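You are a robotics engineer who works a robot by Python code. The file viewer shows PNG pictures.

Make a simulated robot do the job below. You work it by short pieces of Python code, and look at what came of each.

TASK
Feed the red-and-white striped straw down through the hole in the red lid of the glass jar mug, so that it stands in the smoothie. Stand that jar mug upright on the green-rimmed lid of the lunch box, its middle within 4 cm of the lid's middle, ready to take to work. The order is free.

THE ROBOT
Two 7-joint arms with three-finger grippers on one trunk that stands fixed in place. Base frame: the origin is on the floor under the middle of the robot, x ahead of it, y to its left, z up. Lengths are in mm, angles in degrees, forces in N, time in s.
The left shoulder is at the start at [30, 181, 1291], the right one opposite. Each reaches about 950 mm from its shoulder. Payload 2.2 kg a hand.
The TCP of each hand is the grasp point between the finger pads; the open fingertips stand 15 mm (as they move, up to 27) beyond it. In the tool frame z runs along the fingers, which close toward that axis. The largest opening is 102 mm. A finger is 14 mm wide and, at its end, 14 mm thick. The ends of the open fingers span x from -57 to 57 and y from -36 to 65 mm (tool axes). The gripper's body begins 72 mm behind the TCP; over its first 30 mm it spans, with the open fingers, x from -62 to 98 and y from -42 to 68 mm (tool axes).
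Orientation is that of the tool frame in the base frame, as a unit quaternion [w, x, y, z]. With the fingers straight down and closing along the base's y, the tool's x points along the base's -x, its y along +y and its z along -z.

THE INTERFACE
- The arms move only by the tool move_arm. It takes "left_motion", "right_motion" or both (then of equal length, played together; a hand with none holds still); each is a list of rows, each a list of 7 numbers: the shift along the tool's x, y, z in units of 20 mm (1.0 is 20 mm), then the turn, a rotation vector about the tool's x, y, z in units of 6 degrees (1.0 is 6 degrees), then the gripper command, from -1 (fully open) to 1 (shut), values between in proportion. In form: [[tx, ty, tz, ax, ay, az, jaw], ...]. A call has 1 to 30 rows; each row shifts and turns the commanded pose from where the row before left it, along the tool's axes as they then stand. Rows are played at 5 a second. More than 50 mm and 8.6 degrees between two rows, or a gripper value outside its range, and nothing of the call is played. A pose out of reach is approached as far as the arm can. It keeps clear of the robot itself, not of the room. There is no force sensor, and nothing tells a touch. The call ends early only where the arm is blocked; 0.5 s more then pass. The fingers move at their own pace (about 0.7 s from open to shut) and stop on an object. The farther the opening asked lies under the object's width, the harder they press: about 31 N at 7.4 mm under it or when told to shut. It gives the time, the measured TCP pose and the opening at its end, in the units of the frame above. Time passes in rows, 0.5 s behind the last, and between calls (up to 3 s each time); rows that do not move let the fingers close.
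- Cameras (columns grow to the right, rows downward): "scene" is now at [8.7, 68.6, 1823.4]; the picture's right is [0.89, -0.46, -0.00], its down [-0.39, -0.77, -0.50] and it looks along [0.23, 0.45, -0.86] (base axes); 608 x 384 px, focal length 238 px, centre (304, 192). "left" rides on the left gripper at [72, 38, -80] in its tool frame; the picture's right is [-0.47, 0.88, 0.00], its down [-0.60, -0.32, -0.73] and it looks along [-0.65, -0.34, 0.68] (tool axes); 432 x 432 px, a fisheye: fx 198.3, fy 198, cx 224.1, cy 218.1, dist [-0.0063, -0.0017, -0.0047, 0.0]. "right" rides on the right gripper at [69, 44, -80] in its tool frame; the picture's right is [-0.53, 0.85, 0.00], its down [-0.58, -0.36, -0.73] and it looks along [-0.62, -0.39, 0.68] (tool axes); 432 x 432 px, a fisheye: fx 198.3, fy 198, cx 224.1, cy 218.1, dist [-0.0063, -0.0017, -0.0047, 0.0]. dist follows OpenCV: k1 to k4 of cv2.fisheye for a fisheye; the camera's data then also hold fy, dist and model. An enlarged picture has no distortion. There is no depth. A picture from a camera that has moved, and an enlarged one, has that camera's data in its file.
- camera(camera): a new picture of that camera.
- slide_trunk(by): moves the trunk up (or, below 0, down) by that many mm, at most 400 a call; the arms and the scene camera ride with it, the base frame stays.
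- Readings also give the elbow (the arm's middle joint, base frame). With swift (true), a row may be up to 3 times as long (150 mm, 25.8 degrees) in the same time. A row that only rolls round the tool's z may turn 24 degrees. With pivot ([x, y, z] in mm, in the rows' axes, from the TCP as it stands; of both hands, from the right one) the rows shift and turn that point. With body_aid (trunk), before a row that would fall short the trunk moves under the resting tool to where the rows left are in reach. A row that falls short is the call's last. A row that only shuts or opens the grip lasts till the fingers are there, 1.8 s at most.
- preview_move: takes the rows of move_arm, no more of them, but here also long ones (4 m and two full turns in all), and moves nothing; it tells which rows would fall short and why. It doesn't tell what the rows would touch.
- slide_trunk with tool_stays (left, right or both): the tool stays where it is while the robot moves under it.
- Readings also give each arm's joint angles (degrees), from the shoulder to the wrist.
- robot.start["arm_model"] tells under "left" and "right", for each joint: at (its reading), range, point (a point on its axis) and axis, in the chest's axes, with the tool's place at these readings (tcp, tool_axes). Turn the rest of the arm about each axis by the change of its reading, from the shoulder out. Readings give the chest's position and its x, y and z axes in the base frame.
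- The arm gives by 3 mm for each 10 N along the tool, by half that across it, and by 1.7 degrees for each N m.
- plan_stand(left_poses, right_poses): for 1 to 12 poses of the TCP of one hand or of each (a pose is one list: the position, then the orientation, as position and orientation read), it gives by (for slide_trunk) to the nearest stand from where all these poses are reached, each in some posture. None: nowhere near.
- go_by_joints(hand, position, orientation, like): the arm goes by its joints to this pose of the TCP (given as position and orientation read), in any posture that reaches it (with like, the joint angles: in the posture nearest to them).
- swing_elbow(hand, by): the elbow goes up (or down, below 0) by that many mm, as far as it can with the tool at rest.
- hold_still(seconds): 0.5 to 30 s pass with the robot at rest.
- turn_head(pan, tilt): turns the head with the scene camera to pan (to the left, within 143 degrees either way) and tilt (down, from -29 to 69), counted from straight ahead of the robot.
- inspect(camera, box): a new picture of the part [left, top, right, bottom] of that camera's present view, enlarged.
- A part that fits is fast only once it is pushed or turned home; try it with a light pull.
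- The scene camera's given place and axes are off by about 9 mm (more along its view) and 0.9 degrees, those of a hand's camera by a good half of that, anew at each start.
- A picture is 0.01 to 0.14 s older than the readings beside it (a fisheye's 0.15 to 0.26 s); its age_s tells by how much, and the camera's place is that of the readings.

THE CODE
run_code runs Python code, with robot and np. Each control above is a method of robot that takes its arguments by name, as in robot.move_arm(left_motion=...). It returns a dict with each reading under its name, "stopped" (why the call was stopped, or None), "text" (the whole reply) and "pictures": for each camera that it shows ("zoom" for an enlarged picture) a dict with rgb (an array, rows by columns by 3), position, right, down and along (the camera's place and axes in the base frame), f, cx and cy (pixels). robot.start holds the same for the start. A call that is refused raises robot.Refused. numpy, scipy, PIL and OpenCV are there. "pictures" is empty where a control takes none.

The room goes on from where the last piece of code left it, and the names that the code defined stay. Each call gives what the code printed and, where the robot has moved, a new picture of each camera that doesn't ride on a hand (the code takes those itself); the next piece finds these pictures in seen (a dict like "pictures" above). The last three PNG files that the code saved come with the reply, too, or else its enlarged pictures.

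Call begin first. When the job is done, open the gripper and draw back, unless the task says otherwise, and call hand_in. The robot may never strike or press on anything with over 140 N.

Request:
begin()

```text
The code runs in /workdir/runs/start0.
time_s: 0.0
left_position: [424.1, 527.7, 1294.1]
left_orientation: [0.001, -0.001, 1.0, 0.0]
left_finger_gap: 99.8
left_joint angles: [31.9, 12.0, -0.6, 88.3, -18.1, 70.1, -27.2]
left_elbow: [124.6, 358.8, 1605.8]
right_position: [494.2, 22.9, 1236.6]
right_orientation: [-0.001, 0.001, 1.0, 0.0]
right_finger_gap: 99.6
right_joint angles: [-28.6, 22.9, 21.1, 84.4, -19.8, 62.9, 39.4]
right_elbow: [231.1, -177.5, 1591.2]
trunk travel left (down, up): [-375.0, 165.0]
chest position: [3.5, 1.8, 1289.1]
chest axes: [[1.0, 0.0, -0.0027], [0.0, 1.0, -0.0017], [0.0027, 0.0017, 1.0]]
head pan, tilt: [62.8, 59.5]
at 0 s; pictures: scene
```

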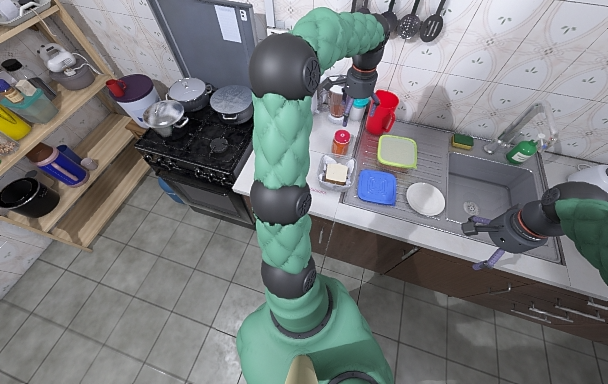

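```python
from PIL import Image
import json
print(robot.start.keys())
print(robot.start['arm_model'])
def save(p,name,scale=1):
    im=Image.fromarray(p['rgb'].astype(np.uint8))
    if scale!=1: im=im.resize((int(im.width*scale),int(im.height*scale)),Image.LANCZOS)
    im.save(name)
r=robot.inspect(camera='scene',box=[290,70,450,230])
z0=r['pictures']['zoom']; print({k:v for k,v in z0.items() if k!='rgb'}, z0['rgb'].shape)
save(z0,'z0.png')
r=robot.camera(camera='left'); L0=r['pictures']['left']; save(L0,'l.png',2)
print({k:v for k,v in L0.items() if k!='rgb'})
r=robot.camera(camera='right'); R0=r['pictures']['right']; save(R0,'r.png',2)
print(r['text'])
```

```text
dict_keys(['stopped', 'text', 'time_s', 'left_position', 'left_orientation', 'left_finger_gap', 'left_joint angles', 'left_elbow', 'right_position', 'right_orientation', 'right_finger_gap', 'right_joint angles', 'right_elbow', 'trunk travel left (down, up)', 'chest position', 'chest axes', 'head pan, tilt', 'pictures', 'arm_model'])
{'left': {'at': [31.88, 12.0, -0.61, 88.33, -18.07, 70.08, -27.18], 'range': [[-129.0, 129.0], [-84.0, 118.0], [-26.0, 95.0], [2.0, 147.0], [-164.0, 164.0], [-115.0, 115.0], [-172.0, 172.0]], 'point': [[26.9, 121.9, -155.7], [26.5, 179.1, 1.7], [59.1, 260.9, 166.9], [121.7, 357.9, 319.1], [219.7, 421.6, 316.3], [416.7, 523.0, 237.8], [417.1, 523.3, 167.8]], 'axis': [[-0.0025, 0.3413, 0.9399], [-0.5273, 0.7982, -0.2913], [-0.5273, 0.7982, -0.2913], [-0.5273, 0.7982, -0.2913], [-0.8379, -0.4317, 0.3341], [-0.4577, 0.8891, 0.0011], [-0.0057, -0.0041, 1.0]], 'slides': [False, False, False, False, False, False, False], 'tcp': [418.0, 524.0, 9.3], 'tool_axes': [[-1.0, -0.0009, -0.0057], [-0.0009, 1.0, 0.0041], [0.0057, 0.0041, -1.0]]}, 'right': {'at': [-28.57, 22.85, 21.07, 84.4, -19.78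, 62.91, 39.39], 'range': [[-129.0, 129.0], [-84.0, 118.0], [-26.0, 95.0], [2.0, 147.0], [-164.0, 164.0], [-115.0, 115.0], [-172.0, 172.0]], 'point': [[26.9, -125.7, -156.1], [26.5, -183.4, 1.1], [89.9, -210.2, 175.2], [227.6, -176.9, 303.3], [324.6, -114.0, 285.4], [486.8, 19.0, 179.4], [487.1, 19.1, 109.4]], 'axis': [[0.0025, 0.3445, -0.9388], [-0.4791, 0.8245, 0.3012], [-0.4791, 0.8245, 0.3012], [-0.4791, 0.8245, 0.3012], [0.6902, 0.5659, -0.4511], [-0.6343, 0.7731, -0.0008], [0.0043, 0.0025, -1.0]], 'slides': [False, False, False, False, False, False, False], 'tcp': [487.8, 19.5, -49.1], 'tool_axes': [[-1.0, 0.0003, -0.0043], [0.0002, 1.0, 0.0025], [0.0043, 0.0025, -1.0]]}}
{'position': array([   8.7,   68.6, 1823.4]), 'right': array([ 0.8897, -0.4566, -0.0017]), 'down': array([-0.3949, -0.7677, -0.5047]), 'along': array([ 0.2292,  0.4497, -0.8633]), 'f': 570.2, 'cx': 145.6, 'cy': 292.8, 'age_s': 0.122} (384, 608, 3)
{'position': array([ 352.8,  565.9, 1373.4]), 'right': array([ 0.4641,  0.8858, -0.0009]), 'down': array([ 0.6041, -0.3158,  0.7316]), 'along': array([ 0.6478, -0.3401, -0.6818]), 'f': 198.3, 'cx': 224.1, 'cy': 218.1, 'fy': 198.0, 'dist': array([-0.0063, -0.0017, -0.0047,  0.    ]), 'model': 'fisheye', 'age_s': 0.186}
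taken
at 0 s; pictures: z0.png, l.png, r.png
```

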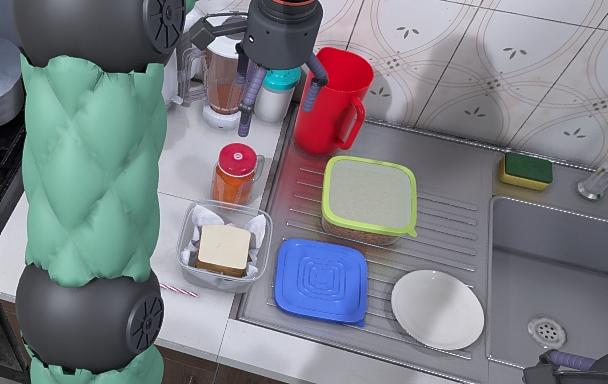

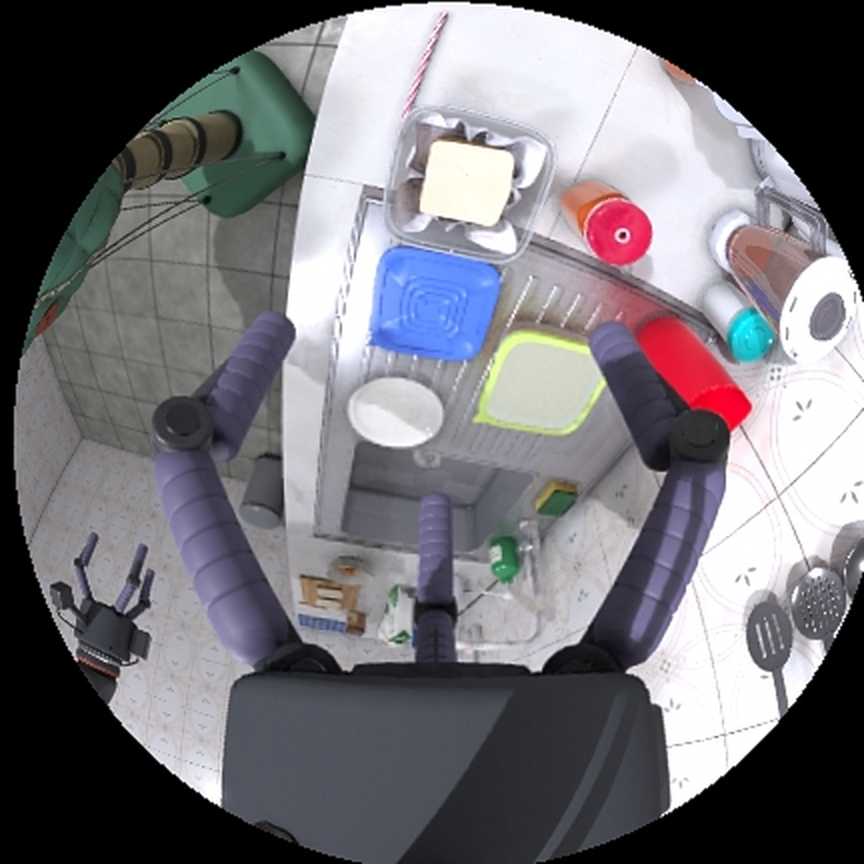

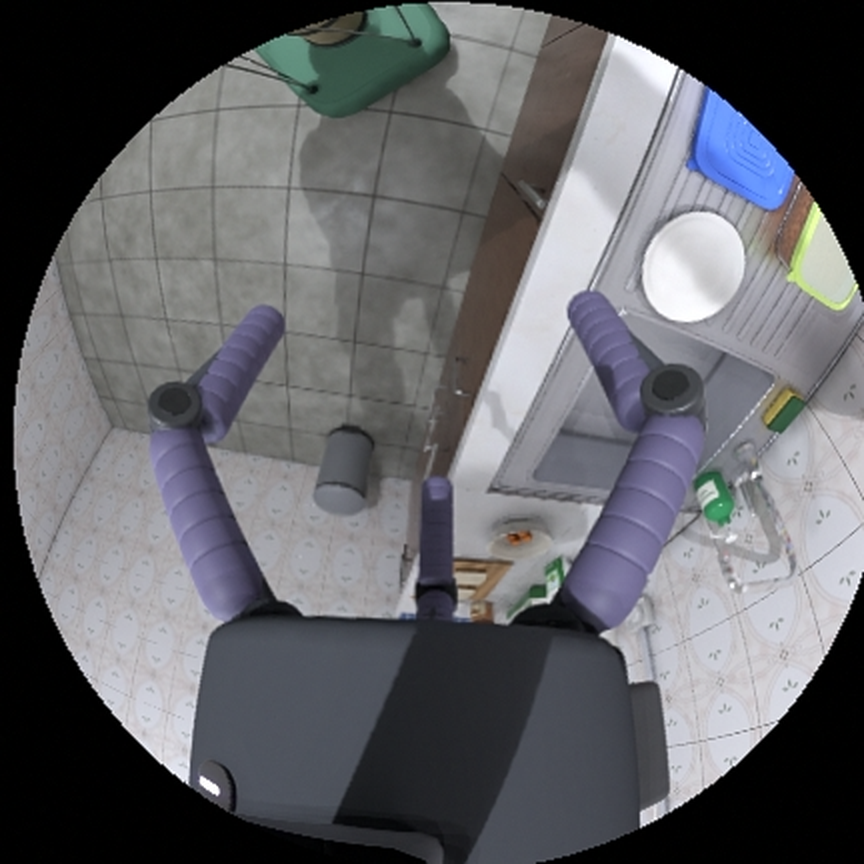

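```python
import cv2
from scipy.spatial.transform import Rotation as Rot
def ray(p,u,v):
    if p.get('model')=='fisheye':
        x=(u-p['cx'])/p['f']; y=(v-p['cy'])/p['fy']
        thd=np.hypot(x,y); k=p['dist']; th=thd
        for _ in range(20):
            th=thd/(1+k[0]*th**2+k[1]*th**4+k[2]*th**6+k[3]*th**8)
        s=np.sin(th)/thd if thd>1e-9 else 1
        d=np.array([x*s,y*s,np.cos(th)])
    else:
        d=np.array([(u-p['cx'])/p['f'],(v-p['cy'])/p['f'],1.0])
    w=d[0]*np.array(p['right'])+d[1]*np.array(p['down'])+d[2]*np.array(p['along'])
    return np.array(p['position'],float), w/np.linalg.norm(w)
def proj(p,P):
    q=np.array(P,float)-p['position']
    x,y,z=q@p['right'],q@p['down'],q@p['along']
    if p.get('model')=='fisheye':
        r=np.hypot(x,y); th=np.arctan2(r,z); k=p['dist']
        thd=th*(1+k[0]*th**2+k[1]*th**4+k[2]*th**6+k[3]*th**8)
        return np.array([p['cx']+p['f']*thd*x/r,p['cy']+p['fy']*thd*y/r])
    return np.array([p['cx']+p['f']*x/z,p['cy']+p['f']*y/z])
def onz(p,u,v,z):
    o,d=ray(p,u,v); return o+d*(z-o[2])/d[2]
def tri(rays):
    A=np.zeros((3,3)); b=np.zeros(3)
    for o,d in rays:
        M=np.eye(3)-np.outer(d,d); A+=M; b+=M@o
    P=np.linalg.solve(A,b)
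    return P,[float(np.linalg.norm(np.cross(P-o,d))) for o,d in rays]
np.set_printoptions(precision=1,suppress=True)
def zoom(cam,box,name=None,scale=1):
    r=robot.inspect(camera=cam,box=[int(b) for b in box]); z=r['pictures']['zoom']
    if name: save(z,name,scale)
    return z
za=zoom('scene',[300,120,380,200],'za.png',1.5)
zb=zoom('left',[270,70,350,150],'zb.png',1.5)
zc=zoom('left',[170,0,270,100],'zc.png',1.5)
for z in (za,zb,zc): print({k:v for k,v in z.items() if k!='rgb'}, z['rgb'].shape)
print(tri([ray(z0,237,154),ray(L0,623/2,234/2)]))
```

```text
{'position': array([   8.7,   68.6, 1823.4]), 'right': array([ 0.9, -0.5, -0. ]), 'down': array([-0.4, -0.8, -0.5]), 'along': array([ 0.2,  0.4, -0.9]), 'f': 1140.3, 'cx': 131.2, 'cy': 345.6, 'age_s': 0.122} (384, 608, 3)
{'position': array([ 352.8,  565.9, 1373.4]), 'right': array([ 0.5,  0.9, -0. ]), 'down': array([ 0.6, -0.3,  0.7]), 'along': array([ 0.6, -0.3, -0.7]), 'f': 536.8, 'cx': -116.7, 'cy': 627.9, 'age_s': 0.186} (432, 432, 3)
{'position': array([ 352.8,  565.9, 1373.4]), 'right': array([ 0.5,  0.9, -0. ]), 'down': array([ 0.6, -0.3,  0.7]), 'along': array([ 0.6, -0.3, -0.7]), 'f': 100.7, 'cx': 215.8, 'cy': 215.8, 'age_s': 0.186} (432, 432, 3)
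(array([ 501.2,  657.9, 1048.4]), [2.5863618910360473, 2.5863618910357835])
at 0 s; pictures: za.png, zb.png, zc.png
```

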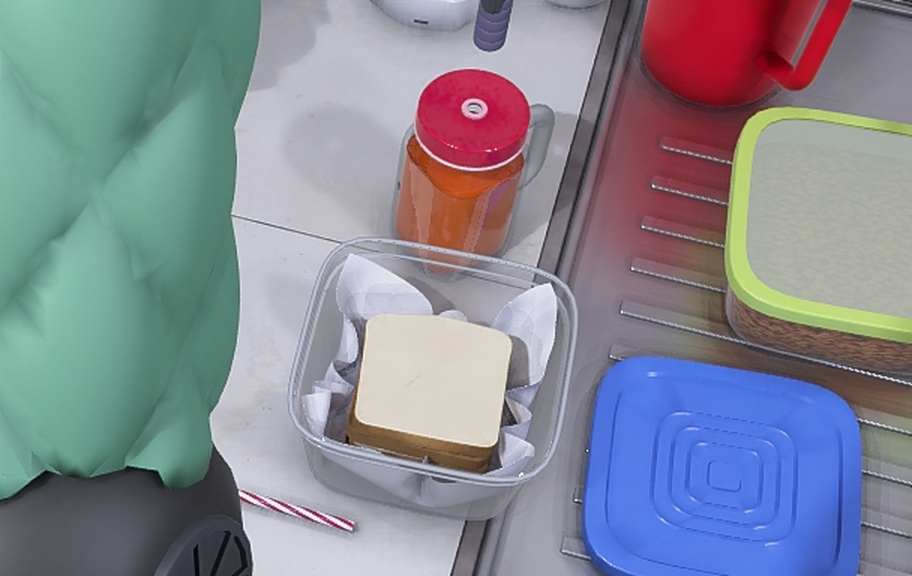

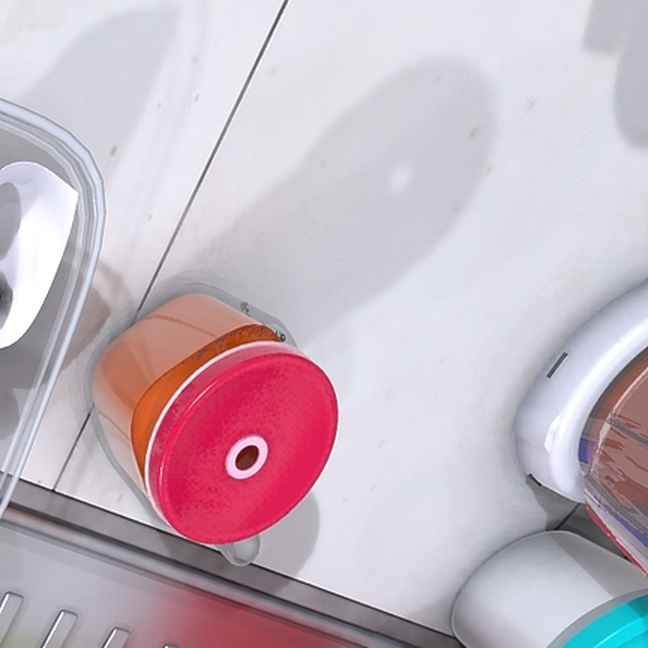

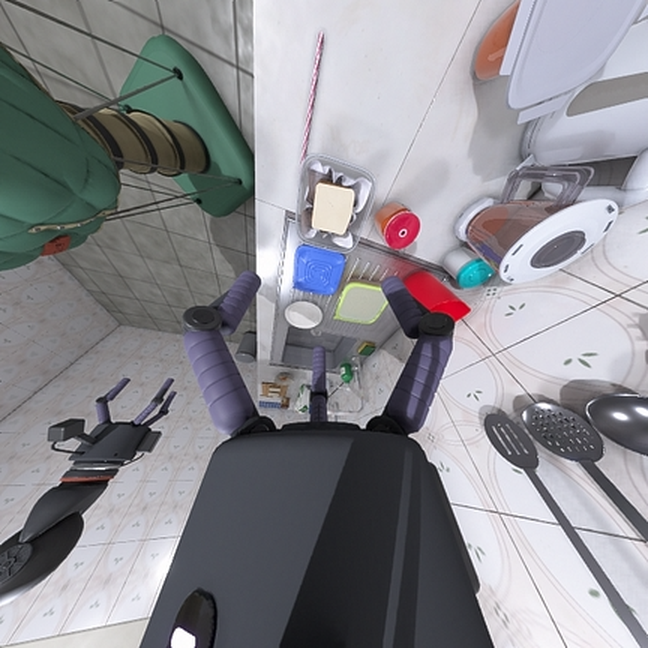

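```python
np.set_printoptions(precision=2,suppress=True)
print('hole',tri([ray(za,474/1.5,108/1.5),ray(zb,246/1.5,458/1.5)]))
print('straw end',tri([ray(za,353/1.5,527/1.5),ray(L0,405/2,116/2)]))
for z in (900,910,920,930):
    print(z,onz(za,353/1.5,527/1.5,z),onz(L0,405/2,116/2,z),onz(L0,445/2,14/2,z))
# green lid tab
print('tab',tri([ray(z0,416,236),ray(L0,474/2,421/2),ray(R0,789/2,280/2)]))
print('plate',tri([ray(z0,437,309),ray(L0,396/2,412/2),ray(R0,694/2,266/2)]))
print('blue',tri([ray(z0,321,277),ray(L0,436/2,308/2),ray(R0,752/2,149/2)]))
print('green',tri([ray(z0,370,196),ray(L0,543/2,383/2)]))
for uv in [(160,340),(220,362),(370,384)]: print(onz(z0,*uv,915))
for uv in [(345,20),(300,180),(287,400)]: print(onz(L0,uv[0]/2,uv[1]/2,915))
```

```text
hole (array([ 506.55,  659.72, 1039.32]), [3.158696135333816, 3.1586961353336687])
straw end (array([338.96, 516.05, 875.62]), [8.95305039627088, 8.953050396271042])
900 [337.61 499.53 900.  ] [332.73 523.47 900.  ] [237.57 622.1  900.  ]
910 [334.05 494.87 910.  ] [333.15 524.36 910.  ] [240.01 620.91 910.  ]
920 [330.49 490.2  920.  ] [333.58 525.26 920.  ] [242.44 619.72 920.  ]
930 [326.93 485.53 930.  ] [334.   526.16 930.  ] [244.88 618.54 930.  ]
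tab (array([767.62, 398.86, 923.9 ]), [11.210469585718638, 3.942072497876938, 8.23278021063459])
plate (array([727.81, 267.9 , 875.16]), [11.240443396443661, 2.090374082596298, 10.757846207344867])
blue (array([594.46, 426.33, 854.88]), [18.00790871280301, 7.0567958223836325, 12.834287855668011])
green (array([736.71, 521.76, 938.47]), [5.3384287715641126, 5.3384287715640815])
[228.47 444.58 915.  ]
[300.8 360.3 915. ]
[505.05 210.16 915.  ]
[191.49 531.98 915.  ]
[332.29 386.39 915.  ]
[589.41 144.18 915.  ]
at 0 s; pictures: none, as the robot has not moved
```

```python
S={k:v for k,v in robot.start.items()}
JAW={'left':-1.0,'right':-1.0}
def q2R(q): return Rot.from_quat([q[1],q[2],q[3],q[0]]).as_matrix()
def R2q(R):
    x,y,z,w=Rot.from_matrix(R).as_quat(); return [float(w),float(x),float(y),float(z)]
def upd(r):
    for k,v in r.items():
        if k not in('pictures',): S[k]=v
    return r
def pose(h): return np.array(S[h+'_position'],float), q2R(S[h+'_orientation'])
def Rz(a): return Rot.from_euler('z',a,degrees=True).as_matrix()
RD=np.diag([-1.,1.,-1.])
def down(yaw): return Rz(yaw)@RD
def mkrows(p0,R0,p1,R1,jaw,smm=30,sdeg=6,n=None,ease=True):
    p1=np.array(p1,float)
    rv=Rot.from_matrix(R0.T@R1).as_rotvec()
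    if n is None:
        n=max(1,int(np.ceil(max(np.linalg.norm(p1-p0)/smm,np.degrees(np.linalg.norm(rv))/sdeg)-1e-6)))
    if ease and n>=3:
        w=np.array([0.33,0.67]+[1.0]*(n-2)+[0.67,0.33])
    else: w=np.ones(n)
    s=np.cumsum(w)/w.sum()
    rows=[]; pp,Rp=p0,R0
    for t in s:
        p=p0+(p1-p0)*t; R=R0@Rot.from_rotvec(rv*t).as_matrix()
        d=Rp.T@(p-pp)/20; a=np.degrees(Rot.from_matrix(Rp.T@R).as_rotvec())/6
        rows.append([*map(float,d),*map(float,a),float(jaw)]); pp,Rp=p,R
    return rows
def status(h):
    p,R=pose(h)
    print(h,'p',p,'x',R[:,0],'z',R[:,2],'gap',S[h+'_finger_gap'],'j',S[h+'_joint angles'],'elb',S[h+'_elbow'],'t',S['time_s'])
def play(h,rows,**kw):
    for i in range(0,len(rows),30):
        r=upd(robot.move_arm(**{h+'_motion':rows[i:i+30]},**kw))
        if r['stopped']:
            print('STOPPED',r['stopped'],r['text']); return r
    return r
def go(h,p1=None,R1=None,jaw=None,smm=30,sdeg=6,quiet=False,**kw):
    p0,R0=pose(h)
    if p1 is None: p1=p0
    if R1 is None: R1=R0
    if jaw is not None: JAW[h]=jaw
    r=play(h,mkrows(p0,R0,p1,R1,JAW[h],smm,sdeg),**kw)
    if not quiet: status(h)
    return r
def prev(h,wps):
    p0,R0=pose(h); rows=[]
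    for p1,R1 in wps:
        rows+=mkrows(p0,R0,p1,R1,JAW[h],150,25,ease=False); p0,R0=np.array(p1,float),R1
    r=robot.preview_move(**{h+'_motion':rows}); print(len(rows),r['text']); return r
def cam(c,name=None,scale=2):
    r=robot.camera(camera=c); p=r['pictures'][c]
    if name: save(p,name,scale)
    return p
def grip(h,gap,n=2):
    JAW[h]=float(np.clip(1-gap/51,-1,1))
    r=play(h,[[0,0,0,0,0,0,JAW[h]]]*n); status(h); return r
prev('left',[([300,480,1200],down(-45))])
r=go('left',[300,480,1200],down(-45))
print(r['text'])
L1=cam('left','l.png')
```

```text
2 every row is in reach
left p [ 301.2  480.3 1201.2] x [-0.71  0.71 -0.  ] z [-0. -0. -1.] gap 99.8 j [40.8, -4.6, 7.8, 116.1, -19.9, 49.1, -74.3] elb [53.6, 328.5, 1631.2] t 3.4
time_s: 3.4
left_position: [301.2, 480.3, 1201.2]
left_orientation: [0.0, 0.382, 0.924, -0.002]
left_finger_gap: 99.8
left_joint angles: [40.8, -4.6, 7.8, 116.1, -19.9, 49.1, -74.3]
left_elbow: [53.6, 328.5, 1631.2]
right_position: [494.3, 23.1, 1236.7]
right_orientation: [-0.001, 0.001, 1.0, 0.0]
right_finger_gap: 99.6
right_joint angles: [-28.6, 23.1, 21.0, 84.2, -19.8, 63.1, 39.4]
right_elbow: [231.6, -169.8, 1592.8]
left joints allow a turn about the tool's z of: [90.0, -240.0]
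trunk travel left (down, up): [-375.0, 165.0]
chest position: [2.7, 1.8, 1290.0]
chest axes: [[1.0, 0.0, -0.0023], [0.0, 1.0, -0.0014], [0.0023, 0.0014, 1.0]]
head pan, tilt: [62.8, 59.5]
at 3 s; pictures: scene, l.png
```

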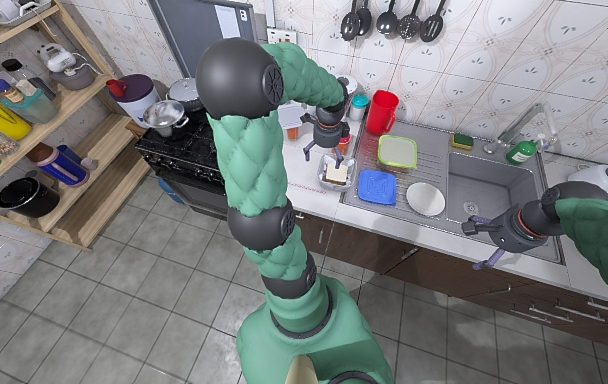

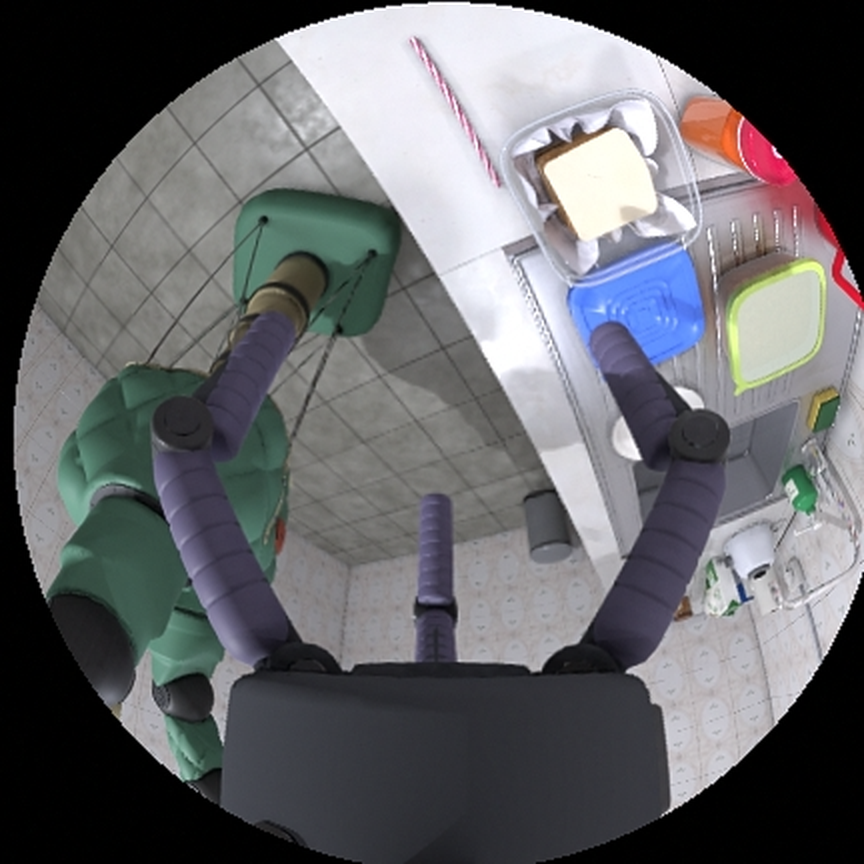

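```python
zs=zoom('scene',[280,120,360,200],'zs.png',1.5)
G={}
for g in (75,40,15,0):
    grip('left',g,3)
    G[g]=(cam('left'),pose('left'),S['left_finger_gap'])
im=np.vstack([np.hstack([G[75][0]['rgb'],G[40][0]['rgb']]),np.hstack([G[15][0]['rgb'],G[0][0]['rgb']])])
Image.fromarray(im).resize((1296,1296),Image.LANCZOS).save('g.png')
zs2=zoom('scene',[295,105,359,169],'zs2.png',1.5)
```

```text
left p [ 300.7  480.  1201.5] x [-0.71  0.71 -0.  ] z [ 0.  0. -1.] gap 72.9 j [40.7, -4.9, 7.9, 116.4, -20.3, 48.7, -73.9] elb [54.8, 327.8, 1632.3] t 4.6
left p [ 301.   480.  1200.9] x [-0.71  0.71 -0.  ] z [ 0.  0. -1.] gap 38.0 j [40.7, -4.8, 7.9, 116.4, -20.3, 48.7, -73.9] elb [54.8, 327.8, 1632.3] t 5.8
left p [ 300.9  480.8 1201.1] x [-0.71  0.71  0.  ] z [ 0.  0. -1.] gap 12.9 j [40.8, -4.7, 7.9, 116.2, -20.2, 48.8, -74.0] elb [55.5, 330.4, 1632.9] t 7.0
left p [ 301.3  480.2 1201.3] x [-0.71  0.71  0.  ] z [ 0.  0. -1.] gap 0.1 j [40.7, -4.7, 7.9, 116.2, -20.2, 49.0, -73.9] elb [55.5, 330.4, 1632.9] t 8.2
at 8 s; pictures: scene, zs.png, g.png, zs2.png
```

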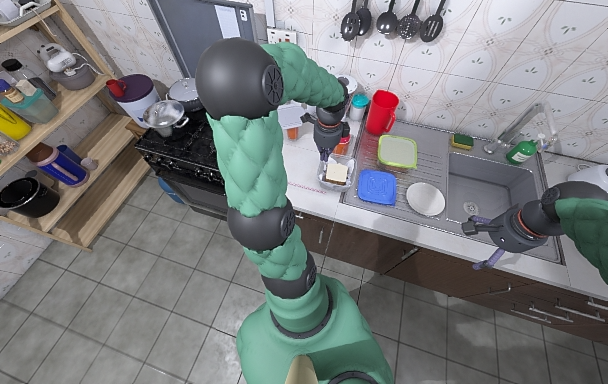

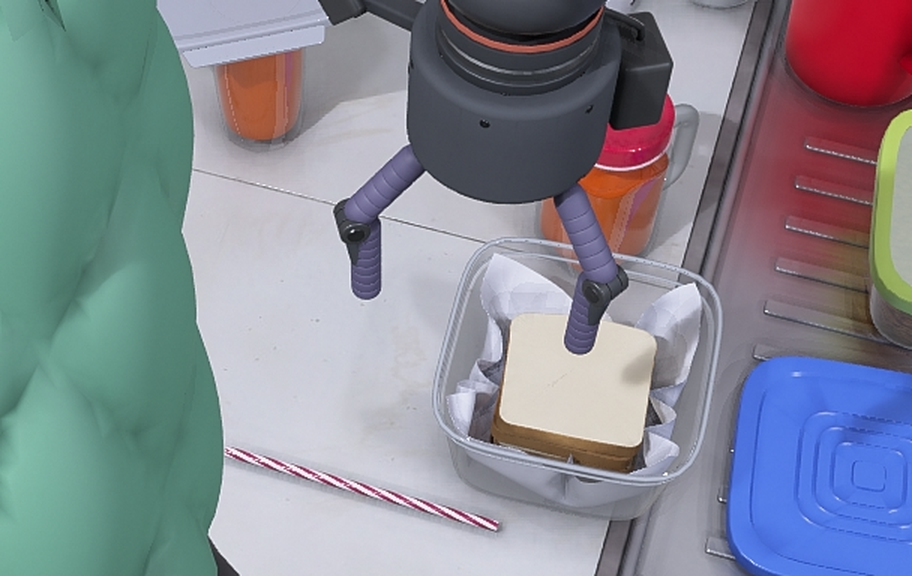

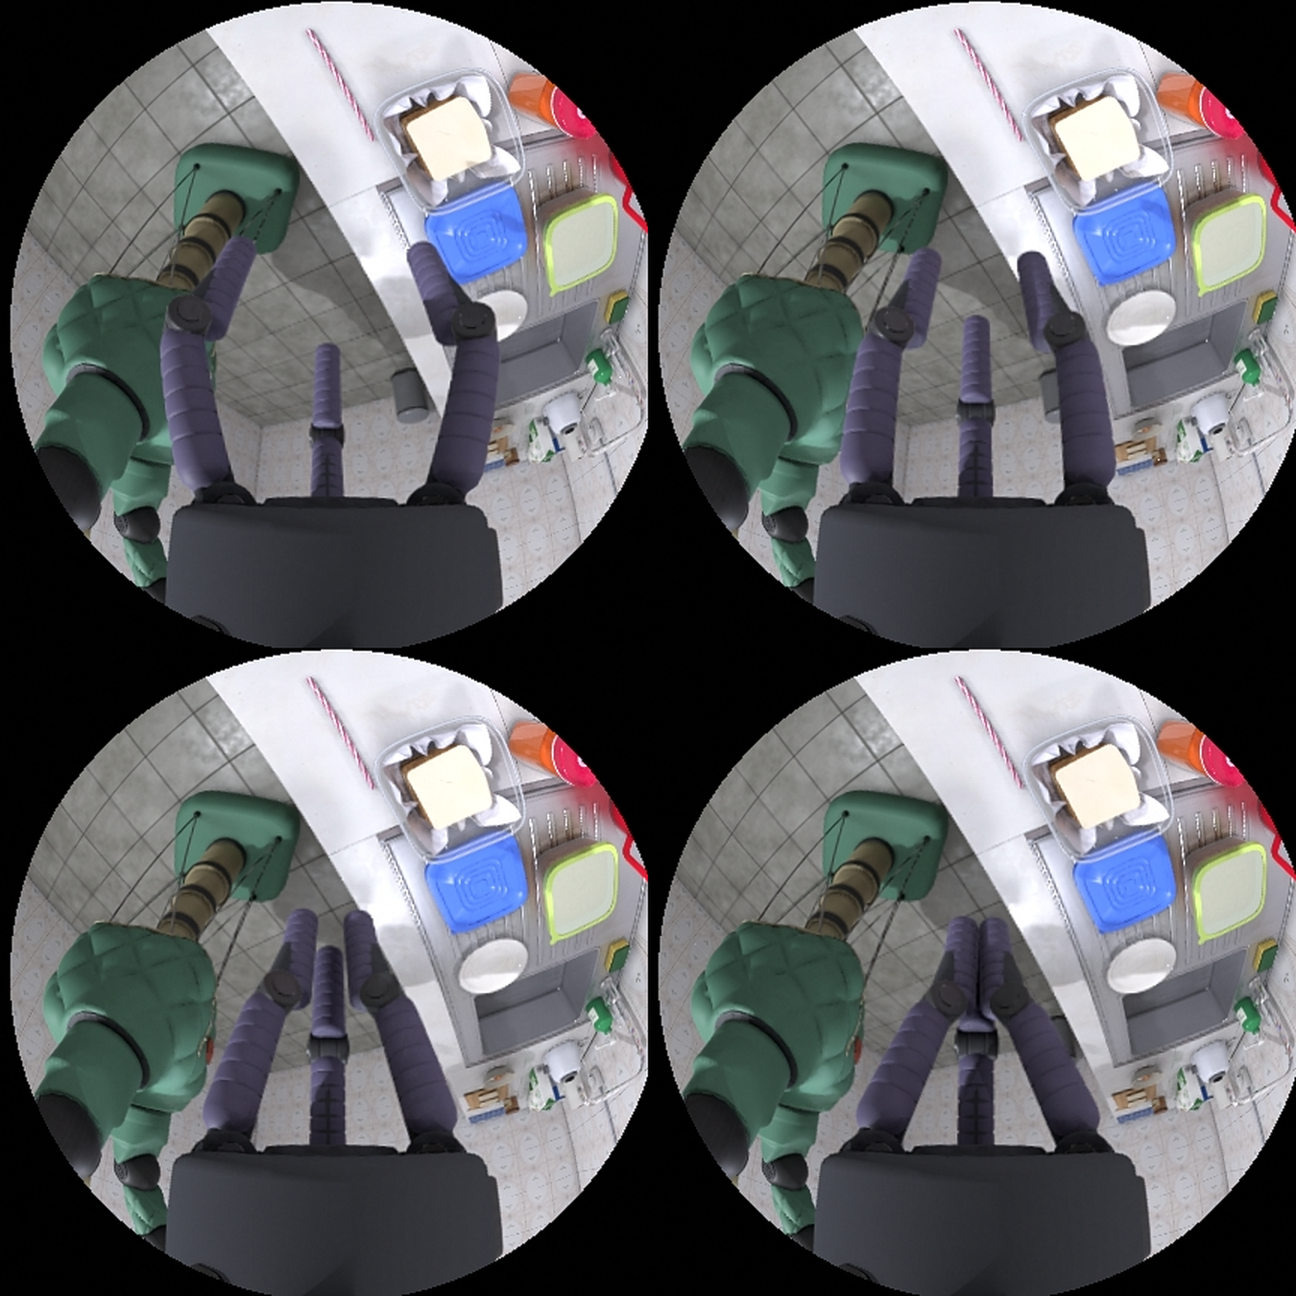

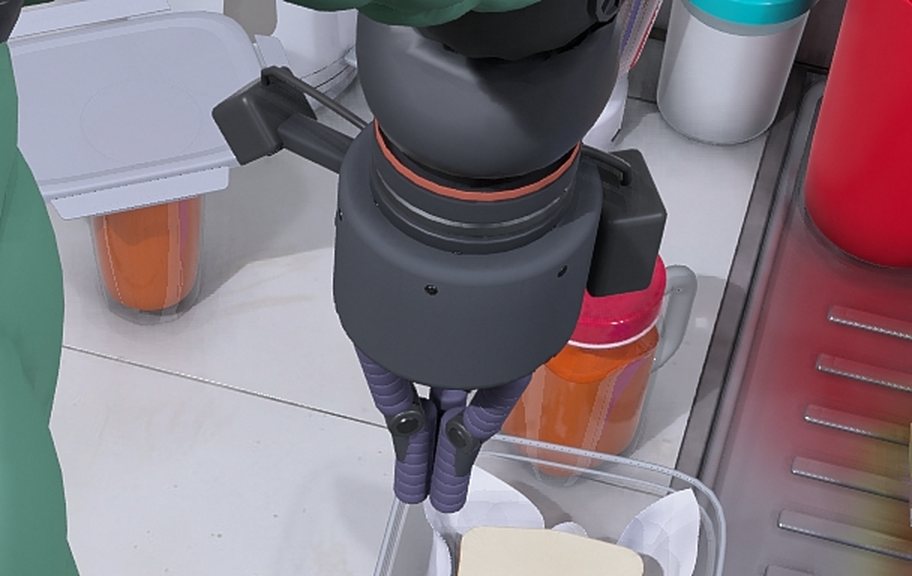

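```python
V=[]
def view(h,name=None):
    p=cam(h,name); P,R=pose(h); p=dict(p); p['tp']=P; p['tR']=R; p['hand']=h; V.append(p); return p
L0['tp']=np.array(robot.start['left_position']); L0['tR']=q2R(robot.start['left_orientation']); L0['hand']='left'; V.append(L0)
grip('left',102,2)
view('left')
for P,y in [([330,560,1130],0),([380,560,1150],50),([480,520,1170],100),([600,480,1170],60)]:
    go('left',P,down(y),sdeg=8); robot.hold_still(seconds=0.5); view('left')
im=np.vstack([np.hstack([V[2]['rgb'],V[3]['rgb']]),np.hstack([V[4]['rgb'],V[5]['rgb']])])
Image.fromarray(im).resize((1728,1728),Image.LANCZOS).save('g.png')
```

```text
left p [ 300.8  480.4 1201.4] x [-0.71  0.71  0.  ] z [ 0.  0. -1.] gap 99.7 j [40.7, -4.8, 7.9, 116.2, -20.3, 49.0, -73.9] elb [55.5, 330.4, 1632.9] t 10.1
left p [ 327.   559.3 1128.1] x [-1. -0.  0.] z [-0.  0. -1.] gap 99.7 j [48.2, 9.1, 10.7, 102.8, -19.5, 43.7, -35.6] elb [115.8, 392.2, 1586.7] t 12.1
left p [ 381.4  560.4 1149.7] x [-0.64 -0.76  0.  ] z [ 0. -0. -1.] gap 99.7 j [42.9, 12.7, 10.3, 94.4, -18.6, 50.0, 17.3] elb [141.1, 391.4, 1577.6] t 14.9
left p [ 479.3  517.8 1172. ] x [ 0.18 -0.98 -0.  ] z [-0.  0. -1.] gap 99.7 j [31.6, 20.3, 9.8, 82.7, -20.6, 58.1, 78.3] elb [193.0, 384.3, 1557.0] t 17.8
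left p [ 600.3  479.6 1169.3] x [-0.51 -0.86  0.  ] z [ 0. -0. -1.] gap 99.7 j [23.2, 38.4, 4.1, 62.5, -19.7, 67.8, 42.6] elb [277.3, 368.8, 1499.1] t 20.3
at 21 s; pictures: scene, g.png
```

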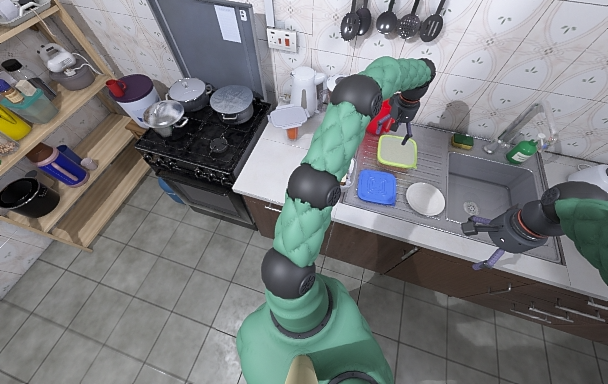

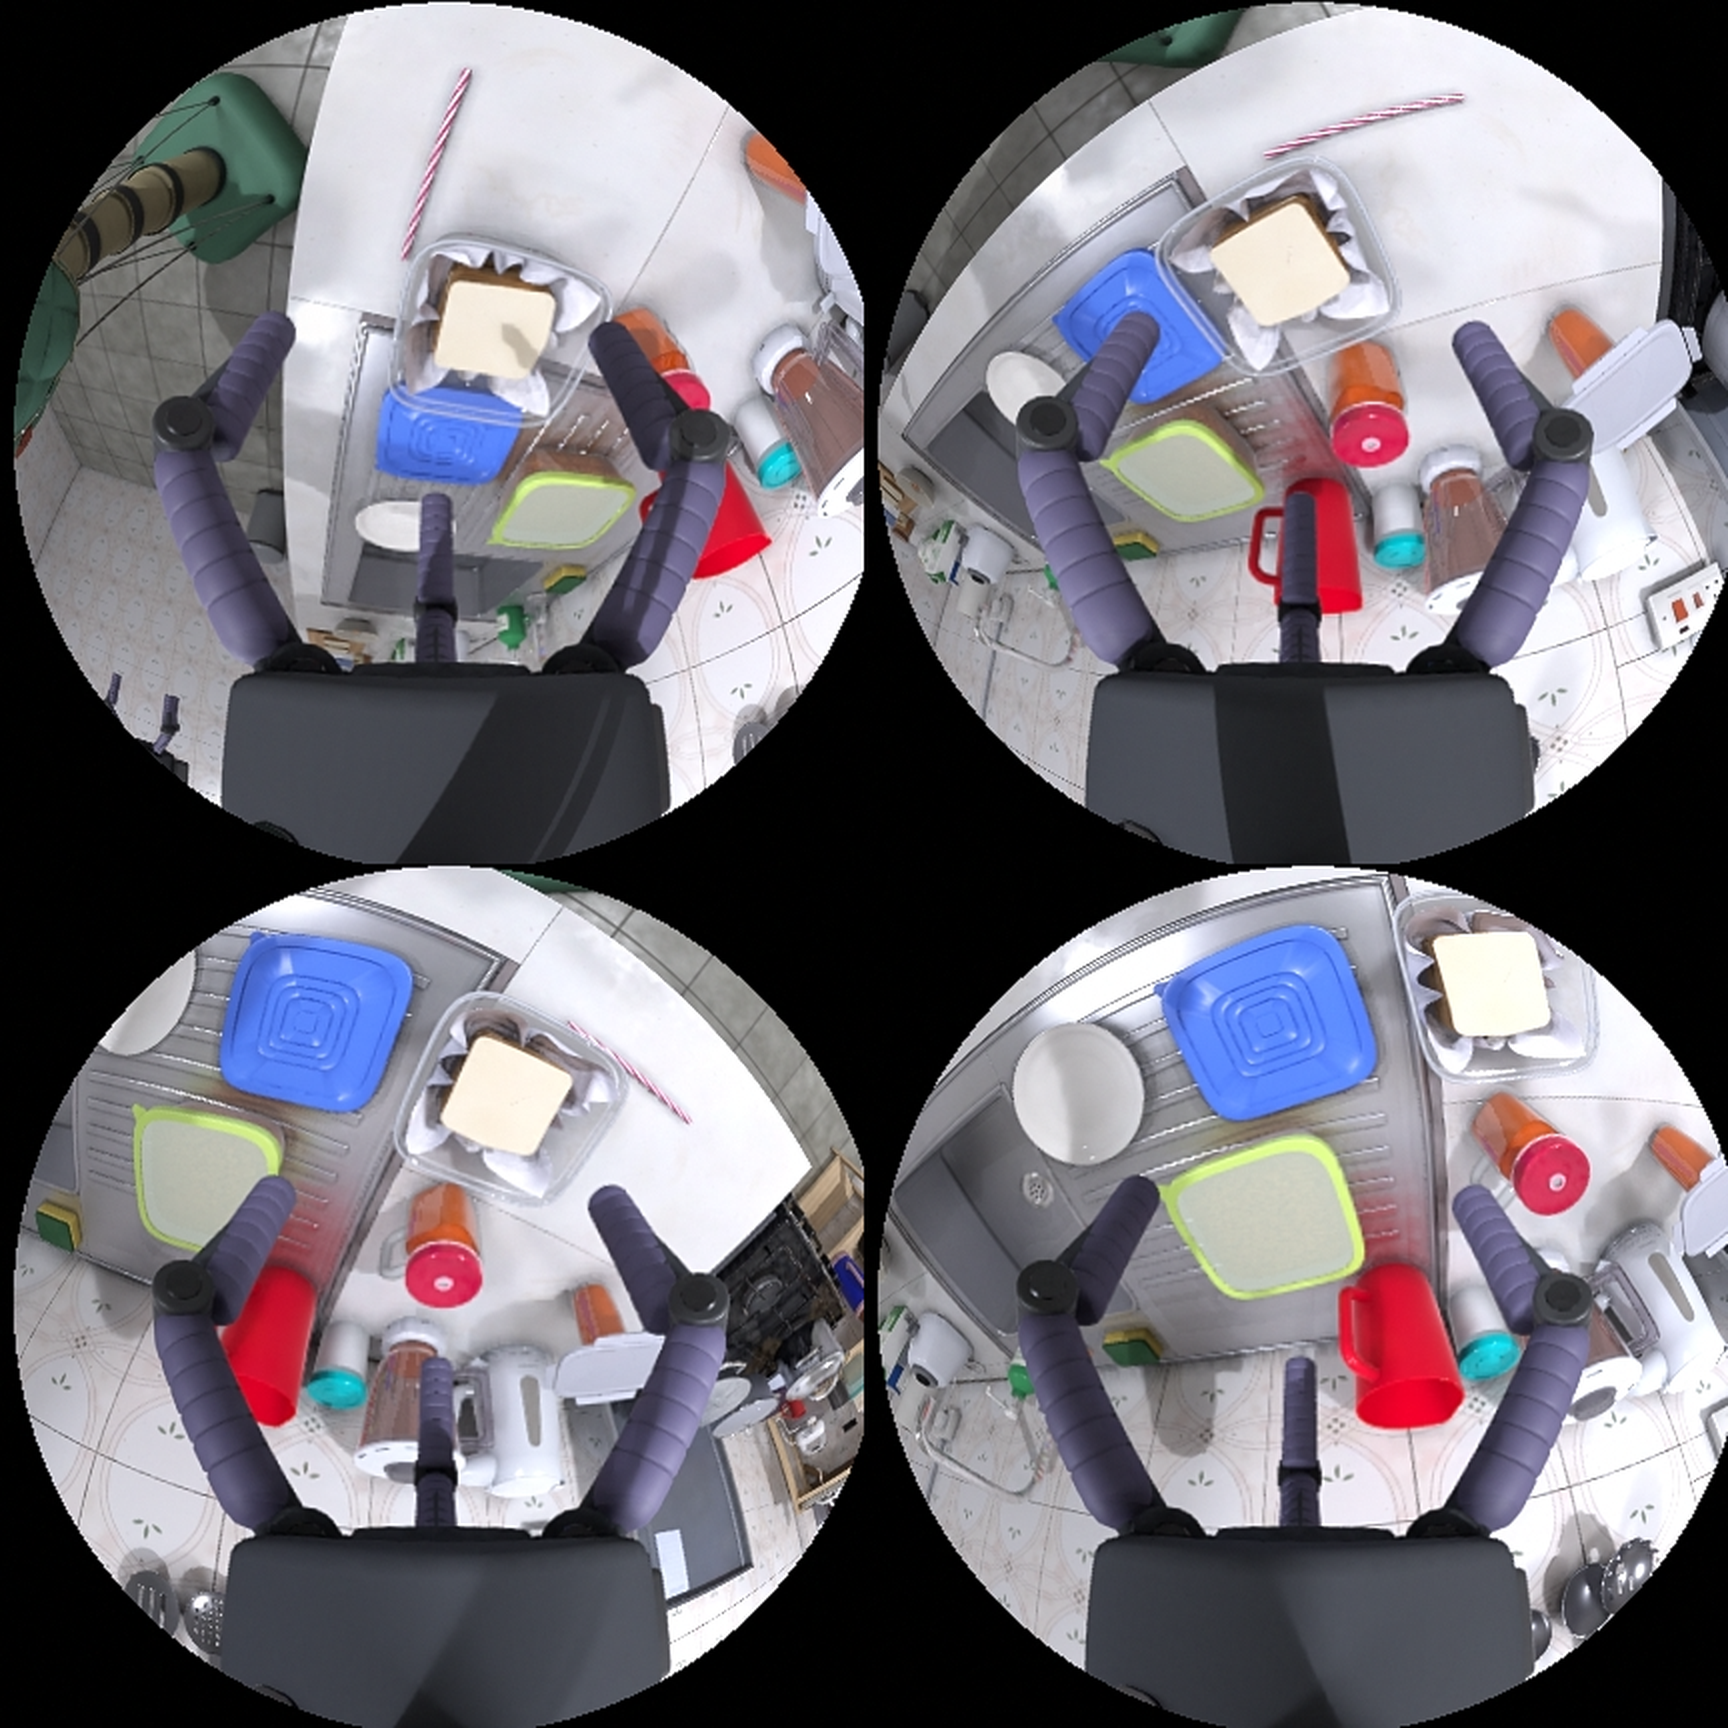

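```python
from scipy.optimize import least_squares
from PIL import ImageDraw
obs={'A':{1:(498,186),2:(406,258),3:(402,156),4:(570,159)},
'B':{0:(445,13),1:(413,38),2:(467,69),3:(600,97),4:(689,257)},
'hole':{0:(623,234),3:(506,444),4:(443,419),5:(693,318)},
'blue':{0:(436,308),1:(646,315),2:(447,440),4:(306,157),5:(404,165)},
'tab':{0:(474,421),1:(738,394),2:(490,541),3:(235,461),4:(134,241)}}
obs={k:{i:np.array(uv)/2 for i,uv in d.items()} for k,d in obs.items()}
for k,d in obs.items():
    print(k,tri([ray(V[i],*uv) for i,uv in d.items()]))
def crop(p,uv,hw=12,sc=10,marks=()):
    u,v=uv
    M=np.array([[1/sc,0,u-hw-0.5+0.5/sc],[0,1/sc,v-hw-0.5+0.5/sc]])
    im=cv2.warpAffine(p['rgb'].astype(np.uint8),M,(int(2*hw*sc),int(2*hw*sc)),flags=cv2.INTER_CUBIC|cv2.WARP_INVERSE_MAP)
    for m in [uv,*marks]:
        c=(int(round((m[0]-u+hw)*sc)),int(round((m[1]-v+hw)*sc)))
        cv2.drawMarker(im,c,(0,255,0) if m is uv else (0,0,255),cv2.MARKER_CROSS,12,1)
    return im
def sheet(obs,name):
    rows=[]
    m=max(len(d) for d in obs.values())
    for k,d in obs.items():
        ims=[crop(V[i],uv) for i,uv in d.items()]
        ims+=[np.zeros_like(ims[0])]*(m-len(ims)); rows.append(np.hstack(ims))
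    Image.fromarray(np.vstack(rows)).save(name)
sheet(obs,'s.png')
```

```text
A (array([352.83, 505.33, 869.36]), [10.67517723315175, 1.6427763978616772, 5.2119688496347365, 7.12794643810295])
B (array([227.24, 631.65, 867.88]), [5.105767930302587, 9.155184003074655, 3.313525168473392, 5.753667294440678, 8.567634339069699])
hole (array([533.81, 677.66, 993.54]), [5.867926547598197, 1.666100924465712, 3.433860657631657, 4.395327966390733])
blue (array([589.38, 425.36, 862.33]), [3.835636947479618, 7.779732364625895, 5.181983904466062, 7.115342658739573, 9.678531069858522])
tab (array([763.6 , 401.88, 925.79]), [5.926155629031558, 5.00966771949011, 3.3858176272206095, 2.17783842405555, 7.606030860696178])
at 21 s; pictures: s.png
```

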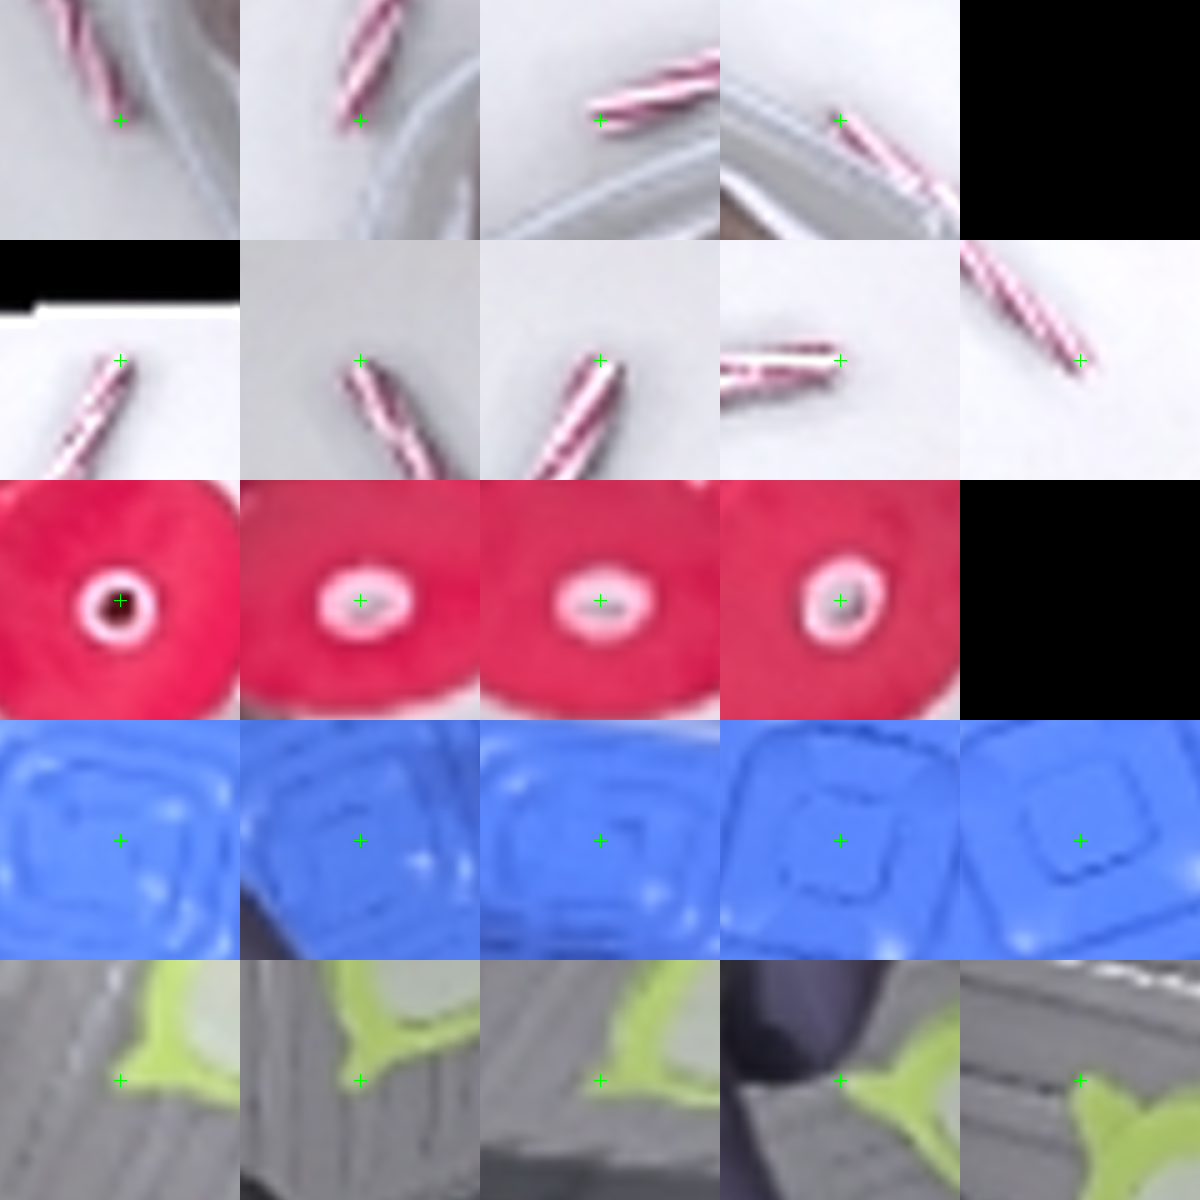

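```python
adj={'A':{1:(0,0.3),2:(-1,0.5),3:(-0.3,0),4:(-0.5,0)},
'B':{0:(0.2,-0.2),1:(0,0),2:(0.3,-0.2),3:(-0.2,0.3),4:(0.3,0.5)},
'hole':{0:(-0.3,0.8),3:(0.5,0.3),4:(0.3,0.3),5:(0.3,0.1)},
'blue':{0:(-2.3,0.3),1:(0,0.5),2:(-1,0.5),4:(0,0.5),5:(1,-2)},
'tab':{0:(0,0.3),1:(-0.8,0.3),2:(-0.7,0.5),3:(0,0),4:(0,0)}}
obs={k:{i:uv+np.array(adj[k][i]) for i,uv in d.items()} for k,d in obs.items()}
def projN(p,P):
    q=np.atleast_2d(P)-p['position']
    x,y,z=q@p['right'],q@p['down'],q@p['along']
    if p.get('model')=='fisheye':
        r=np.hypot(x,y)+1e-12; th=np.arctan2(r,z); k=p['dist']
        thd=th*(1+k[0]*th**2+k[1]*th**4+k[2]*th**6+k[3]*th**8)
        return np.stack([p['cx']+p['f']*thd*x/r,p['cy']+p['fy']*thd*y/r],1)
    return np.stack([p['cx']+p['f']*x/z,p['cy']+p['f']*y/z],1)
def ortho(p,z,x0,x1,y0,y1,res=1.0):
    xs=np.arange(x0,x1,res); ys=np.arange(y1,y0,-res)
    X,Y=np.meshgrid(xs,ys); uv=projN(p,np.stack([X.ravel(),Y.ravel(),np.full(X.size,z)],1))-0.5
    return cv2.remap(p['rgb'].astype(np.uint8),uv[:,0].reshape(X.shape).astype(np.float32),uv[:,1].reshape(X.shape).astype(np.float32),cv2.INTER_CUBIC)
def corr(p,c):
    # c: translation in camera axes (mm), rotation vector in camera axes (deg)
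    A=np.stack([p['right'],p['down'],p['along']],1)
    U,_,Vt=np.linalg.svd(A); A=U@Vt
    q=dict(p); q['position']=p['position']+A@c[:3]
    B=A@Rot.from_rotvec(np.radians(c[3:6])).as_matrix()
    q['right'],q['down'],q['along']=B.T
    return q
def BA(obs,cams,extra=None,verbose=True):
    keys=list(obs); P0=np.array([tri([ray(V[i],*uv) for i,uv in obs[k].items()])[0] for k in keys])
    nc=len(cams)
    def f(x):
        C={h:x[6*j:6*j+6] for j,h in enumerate(cams)}
        P=x[6*nc:].reshape(-1,3); W={}
        res=[]
        for j,k in enumerate(keys):
            for i,uv in obs[k].items():
                if i not in W: W[i]=corr(V[i],C[V[i]['hand']])
                res+=list((proj(W[i],P[j])-uv)/(0.5*max(1,V[i]['f']/300)))
        for h in cams: res+=list(C[h][:3]/4)+list(C[h][3:]/0.6)
        if extra: res+=list(extra(C))
        return np.array(res)
    s=least_squares(f,np.r_[np.zeros(6*nc),P0.ravel()],loss='soft_l1')
    C={h:s.x[6*j:6*j+6] for j,h in enumerate(cams)}
    P=dict(zip(keys,s.x[6*nc:].reshape(-1,3)))
    cov=np.linalg.inv(s.jac.T@s.jac); sd=np.sqrt(np.diag(cov))
    if verbose:
        print(C,'sd',sd[:6*nc],'rms',np.sqrt(np.mean(s.fun**2)))
        for j,k in enumerate(keys):
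            if isinstance(k,str): print(k,P[k],sd[6*nc+3*j:6*nc+3*j+3],[np.round(proj(corr(V[i],C[V[i]['hand']]),P[k])-uv,1).tolist() for i,uv in obs[k].items()])
    return C,P
C,PT=BA(obs,['left'])
```

```text
{'left': array([ 0.92, -4.55, -3.65,  0.28,  0.63,  0.04])} sd [1.83 5.24 4.79 0.25 0.32 0.21] rms 0.9509062172561833
A [349.76 506.85 859.28] [0.85 0.91 7.35] [[0.8, -0.1], [-0.2, -0.2], [-0.5, -0.6], [-0.1, 0.7]]
B [219.32 637.22 859.21] [1.13 1.39 7.59] [[0.4, -0.6], [0.2, 0.6], [0.2, -0.1], [-0.6, -0.9], [0.0, 0.4]]
hole [528.55 683.39 987.08] [1.45 1.65 7.11] [[0.7, -0.0], [-0.3, 0.1], [0.5, 0.4], [-0.6, -0.6]]
blue [583.54 429.15 862.35] [1.65 1.43 7.57] [[1.2, -0.2], [-1.0, 0.2], [0.7, 0.3], [0.2, 0.3], [-0.8, -0.5]]
tab [773.45 403.4  912.5 ] [4.04 2.48 7.8 ] [[0.5, -0.1], [-0.7, 0.0], [-0.3, 0.0], [0.1, 0.3], [-0.1, 0.0]]
at 21 s; pictures: none, as the robot has not moved
```

```python
def Rax(ax,a): return Rot.from_rotvec(np.radians(a)*np.array(ax,float)/np.linalg.norm(ax)).as_matrix()
def tilt(yaw,pitch,roll=0):
    # pitch>0 lifts the fingers toward the tool's -x (camera on top)
    return down(yaw)@Rax([0,1,0],-pitch)@Rax([1,0,0],roll)
print(tilt(45,90))
wps=[([500,540,1150],tilt(60,45)),([380,540,1100],tilt(20,60)),([330,520,1080],tilt(0,20,35)),([400,560,1140],tilt(0,-25,0))]
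prev('left',wps)
```

```text
[[-0.   -0.71  0.71]
 [-0.    0.71  0.71]
 [-1.    0.   -0.  ]]
10 left hand would fall short: row 4, 5, 6, 7, 8, 9, 10 (row 4: joint 5 at its end (1 is at the shoulder); short by 63.0 mm and 20.0 degrees; another posture of the arm reaches the last pose; with body_aid the robot looks for a place from which the rows are in reach)
at 21 s; pictures: scene
```

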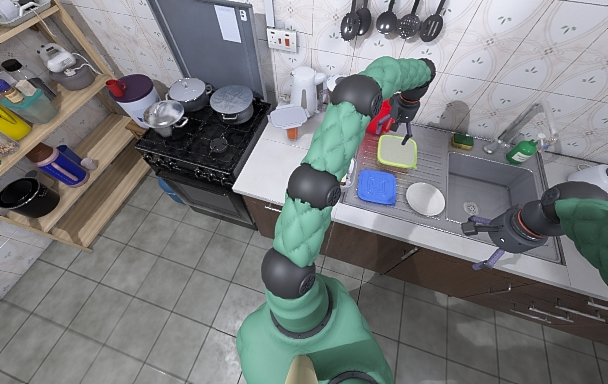

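```python
AM=robot.start['arm_model']
def fk(h,q,chest=None,full=False):
    m=AM[h]; T=np.eye(4); pts=[]
    for i in range(7):
        pts.append(T[:3,:3]@np.array(m['point'][i])+T[:3,3])
        R=Rax(m['axis'][i],q[i]-m['at'][i]); p=np.array(m['point'][i])
        M=np.eye(4); M[:3,:3]=R; M[:3,3]=p-R@p; T=T@M
    P=T[:3,:3]@np.array(m['tcp'])+T[:3,3]; Rm=T[:3,:3]@np.array(m['tool_axes']).T
    c=np.array(S['chest position'] if chest is None else chest); A=np.array(S['chest axes']).T
    if full: return c+A@P,A@Rm,[c+A@x for x in pts]
    return c+A@P,A@Rm
def ik(h,P,R,q0,chest=None):
    lo,hi=np.array(AM[h]['range']).T
    q0=np.clip(np.array(q0,float),lo+1e-3,hi-1e-3)
    def f(q):
        p,r=fk(h,q,chest); return np.r_[p-P,200*Rot.from_matrix(r@R.T).as_rotvec(),0.02*(q-q0)]
    s=least_squares(f,q0,bounds=(lo,hi)); return s.x,np.linalg.norm(s.fun[:6])
print(fk('left',S['left_joint angles']),pose('left'))
wps=[([560,560,1150],tilt(50,30)),([400,520,1120],tilt(30,0,35)),([380,600,1120],tilt(20,0,-35)),([300,540,1100],tilt(10,-30,0))]
q=S['left_joint angles']
for P,R in wps:
    q,e=ik('left',P,R,q); print(q,e,R[:,2],fk('left',q,full=True)[2][5])
prev('left',wps)
```

```text
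(array([ 596.76,  478.44, 1173.13]), array([[-0.51, -0.86,  0.  ],
       [-0.86,  0.51, -0.  ],
       [-0.  , -0.  , -1.  ]])) (array([ 600.3,  479.6, 1169.3]), array([[-0.51, -0.86,  0.  ],
       [-0.86,  0.51, -0.  ],
       [ 0.  , -0.  , -1.  ]]))
[ 29.2   17.23  22.96  80.48 -56.07  30.1   59.9 ] 0.024002378927724163 [ 0.32  0.38 -0.87] [ 486.61  472.46 1347.91]
[ 54.13  14.48  25.26  78.57  22.64  62.53 -37.88] 0.025974201060661995 [ 0.29 -0.5  -0.82] [ 334.52  633.45 1307.23]
[ 34.69   0.25  50.57  72.69 -66.54  55.77  27.79] 0.028907474655760868 [-0.2   0.54 -0.82] [ 424.85  476.82 1307.17]
[ 42.84   9.86  40.76  68.9  -30.4   76.73 -16.11] 0.011360907075554661 [-0.49 -0.09 -0.87] [ 412.53  559.76 1297.89]
10 every row is in reach
at 21 s; pictures: scene
```

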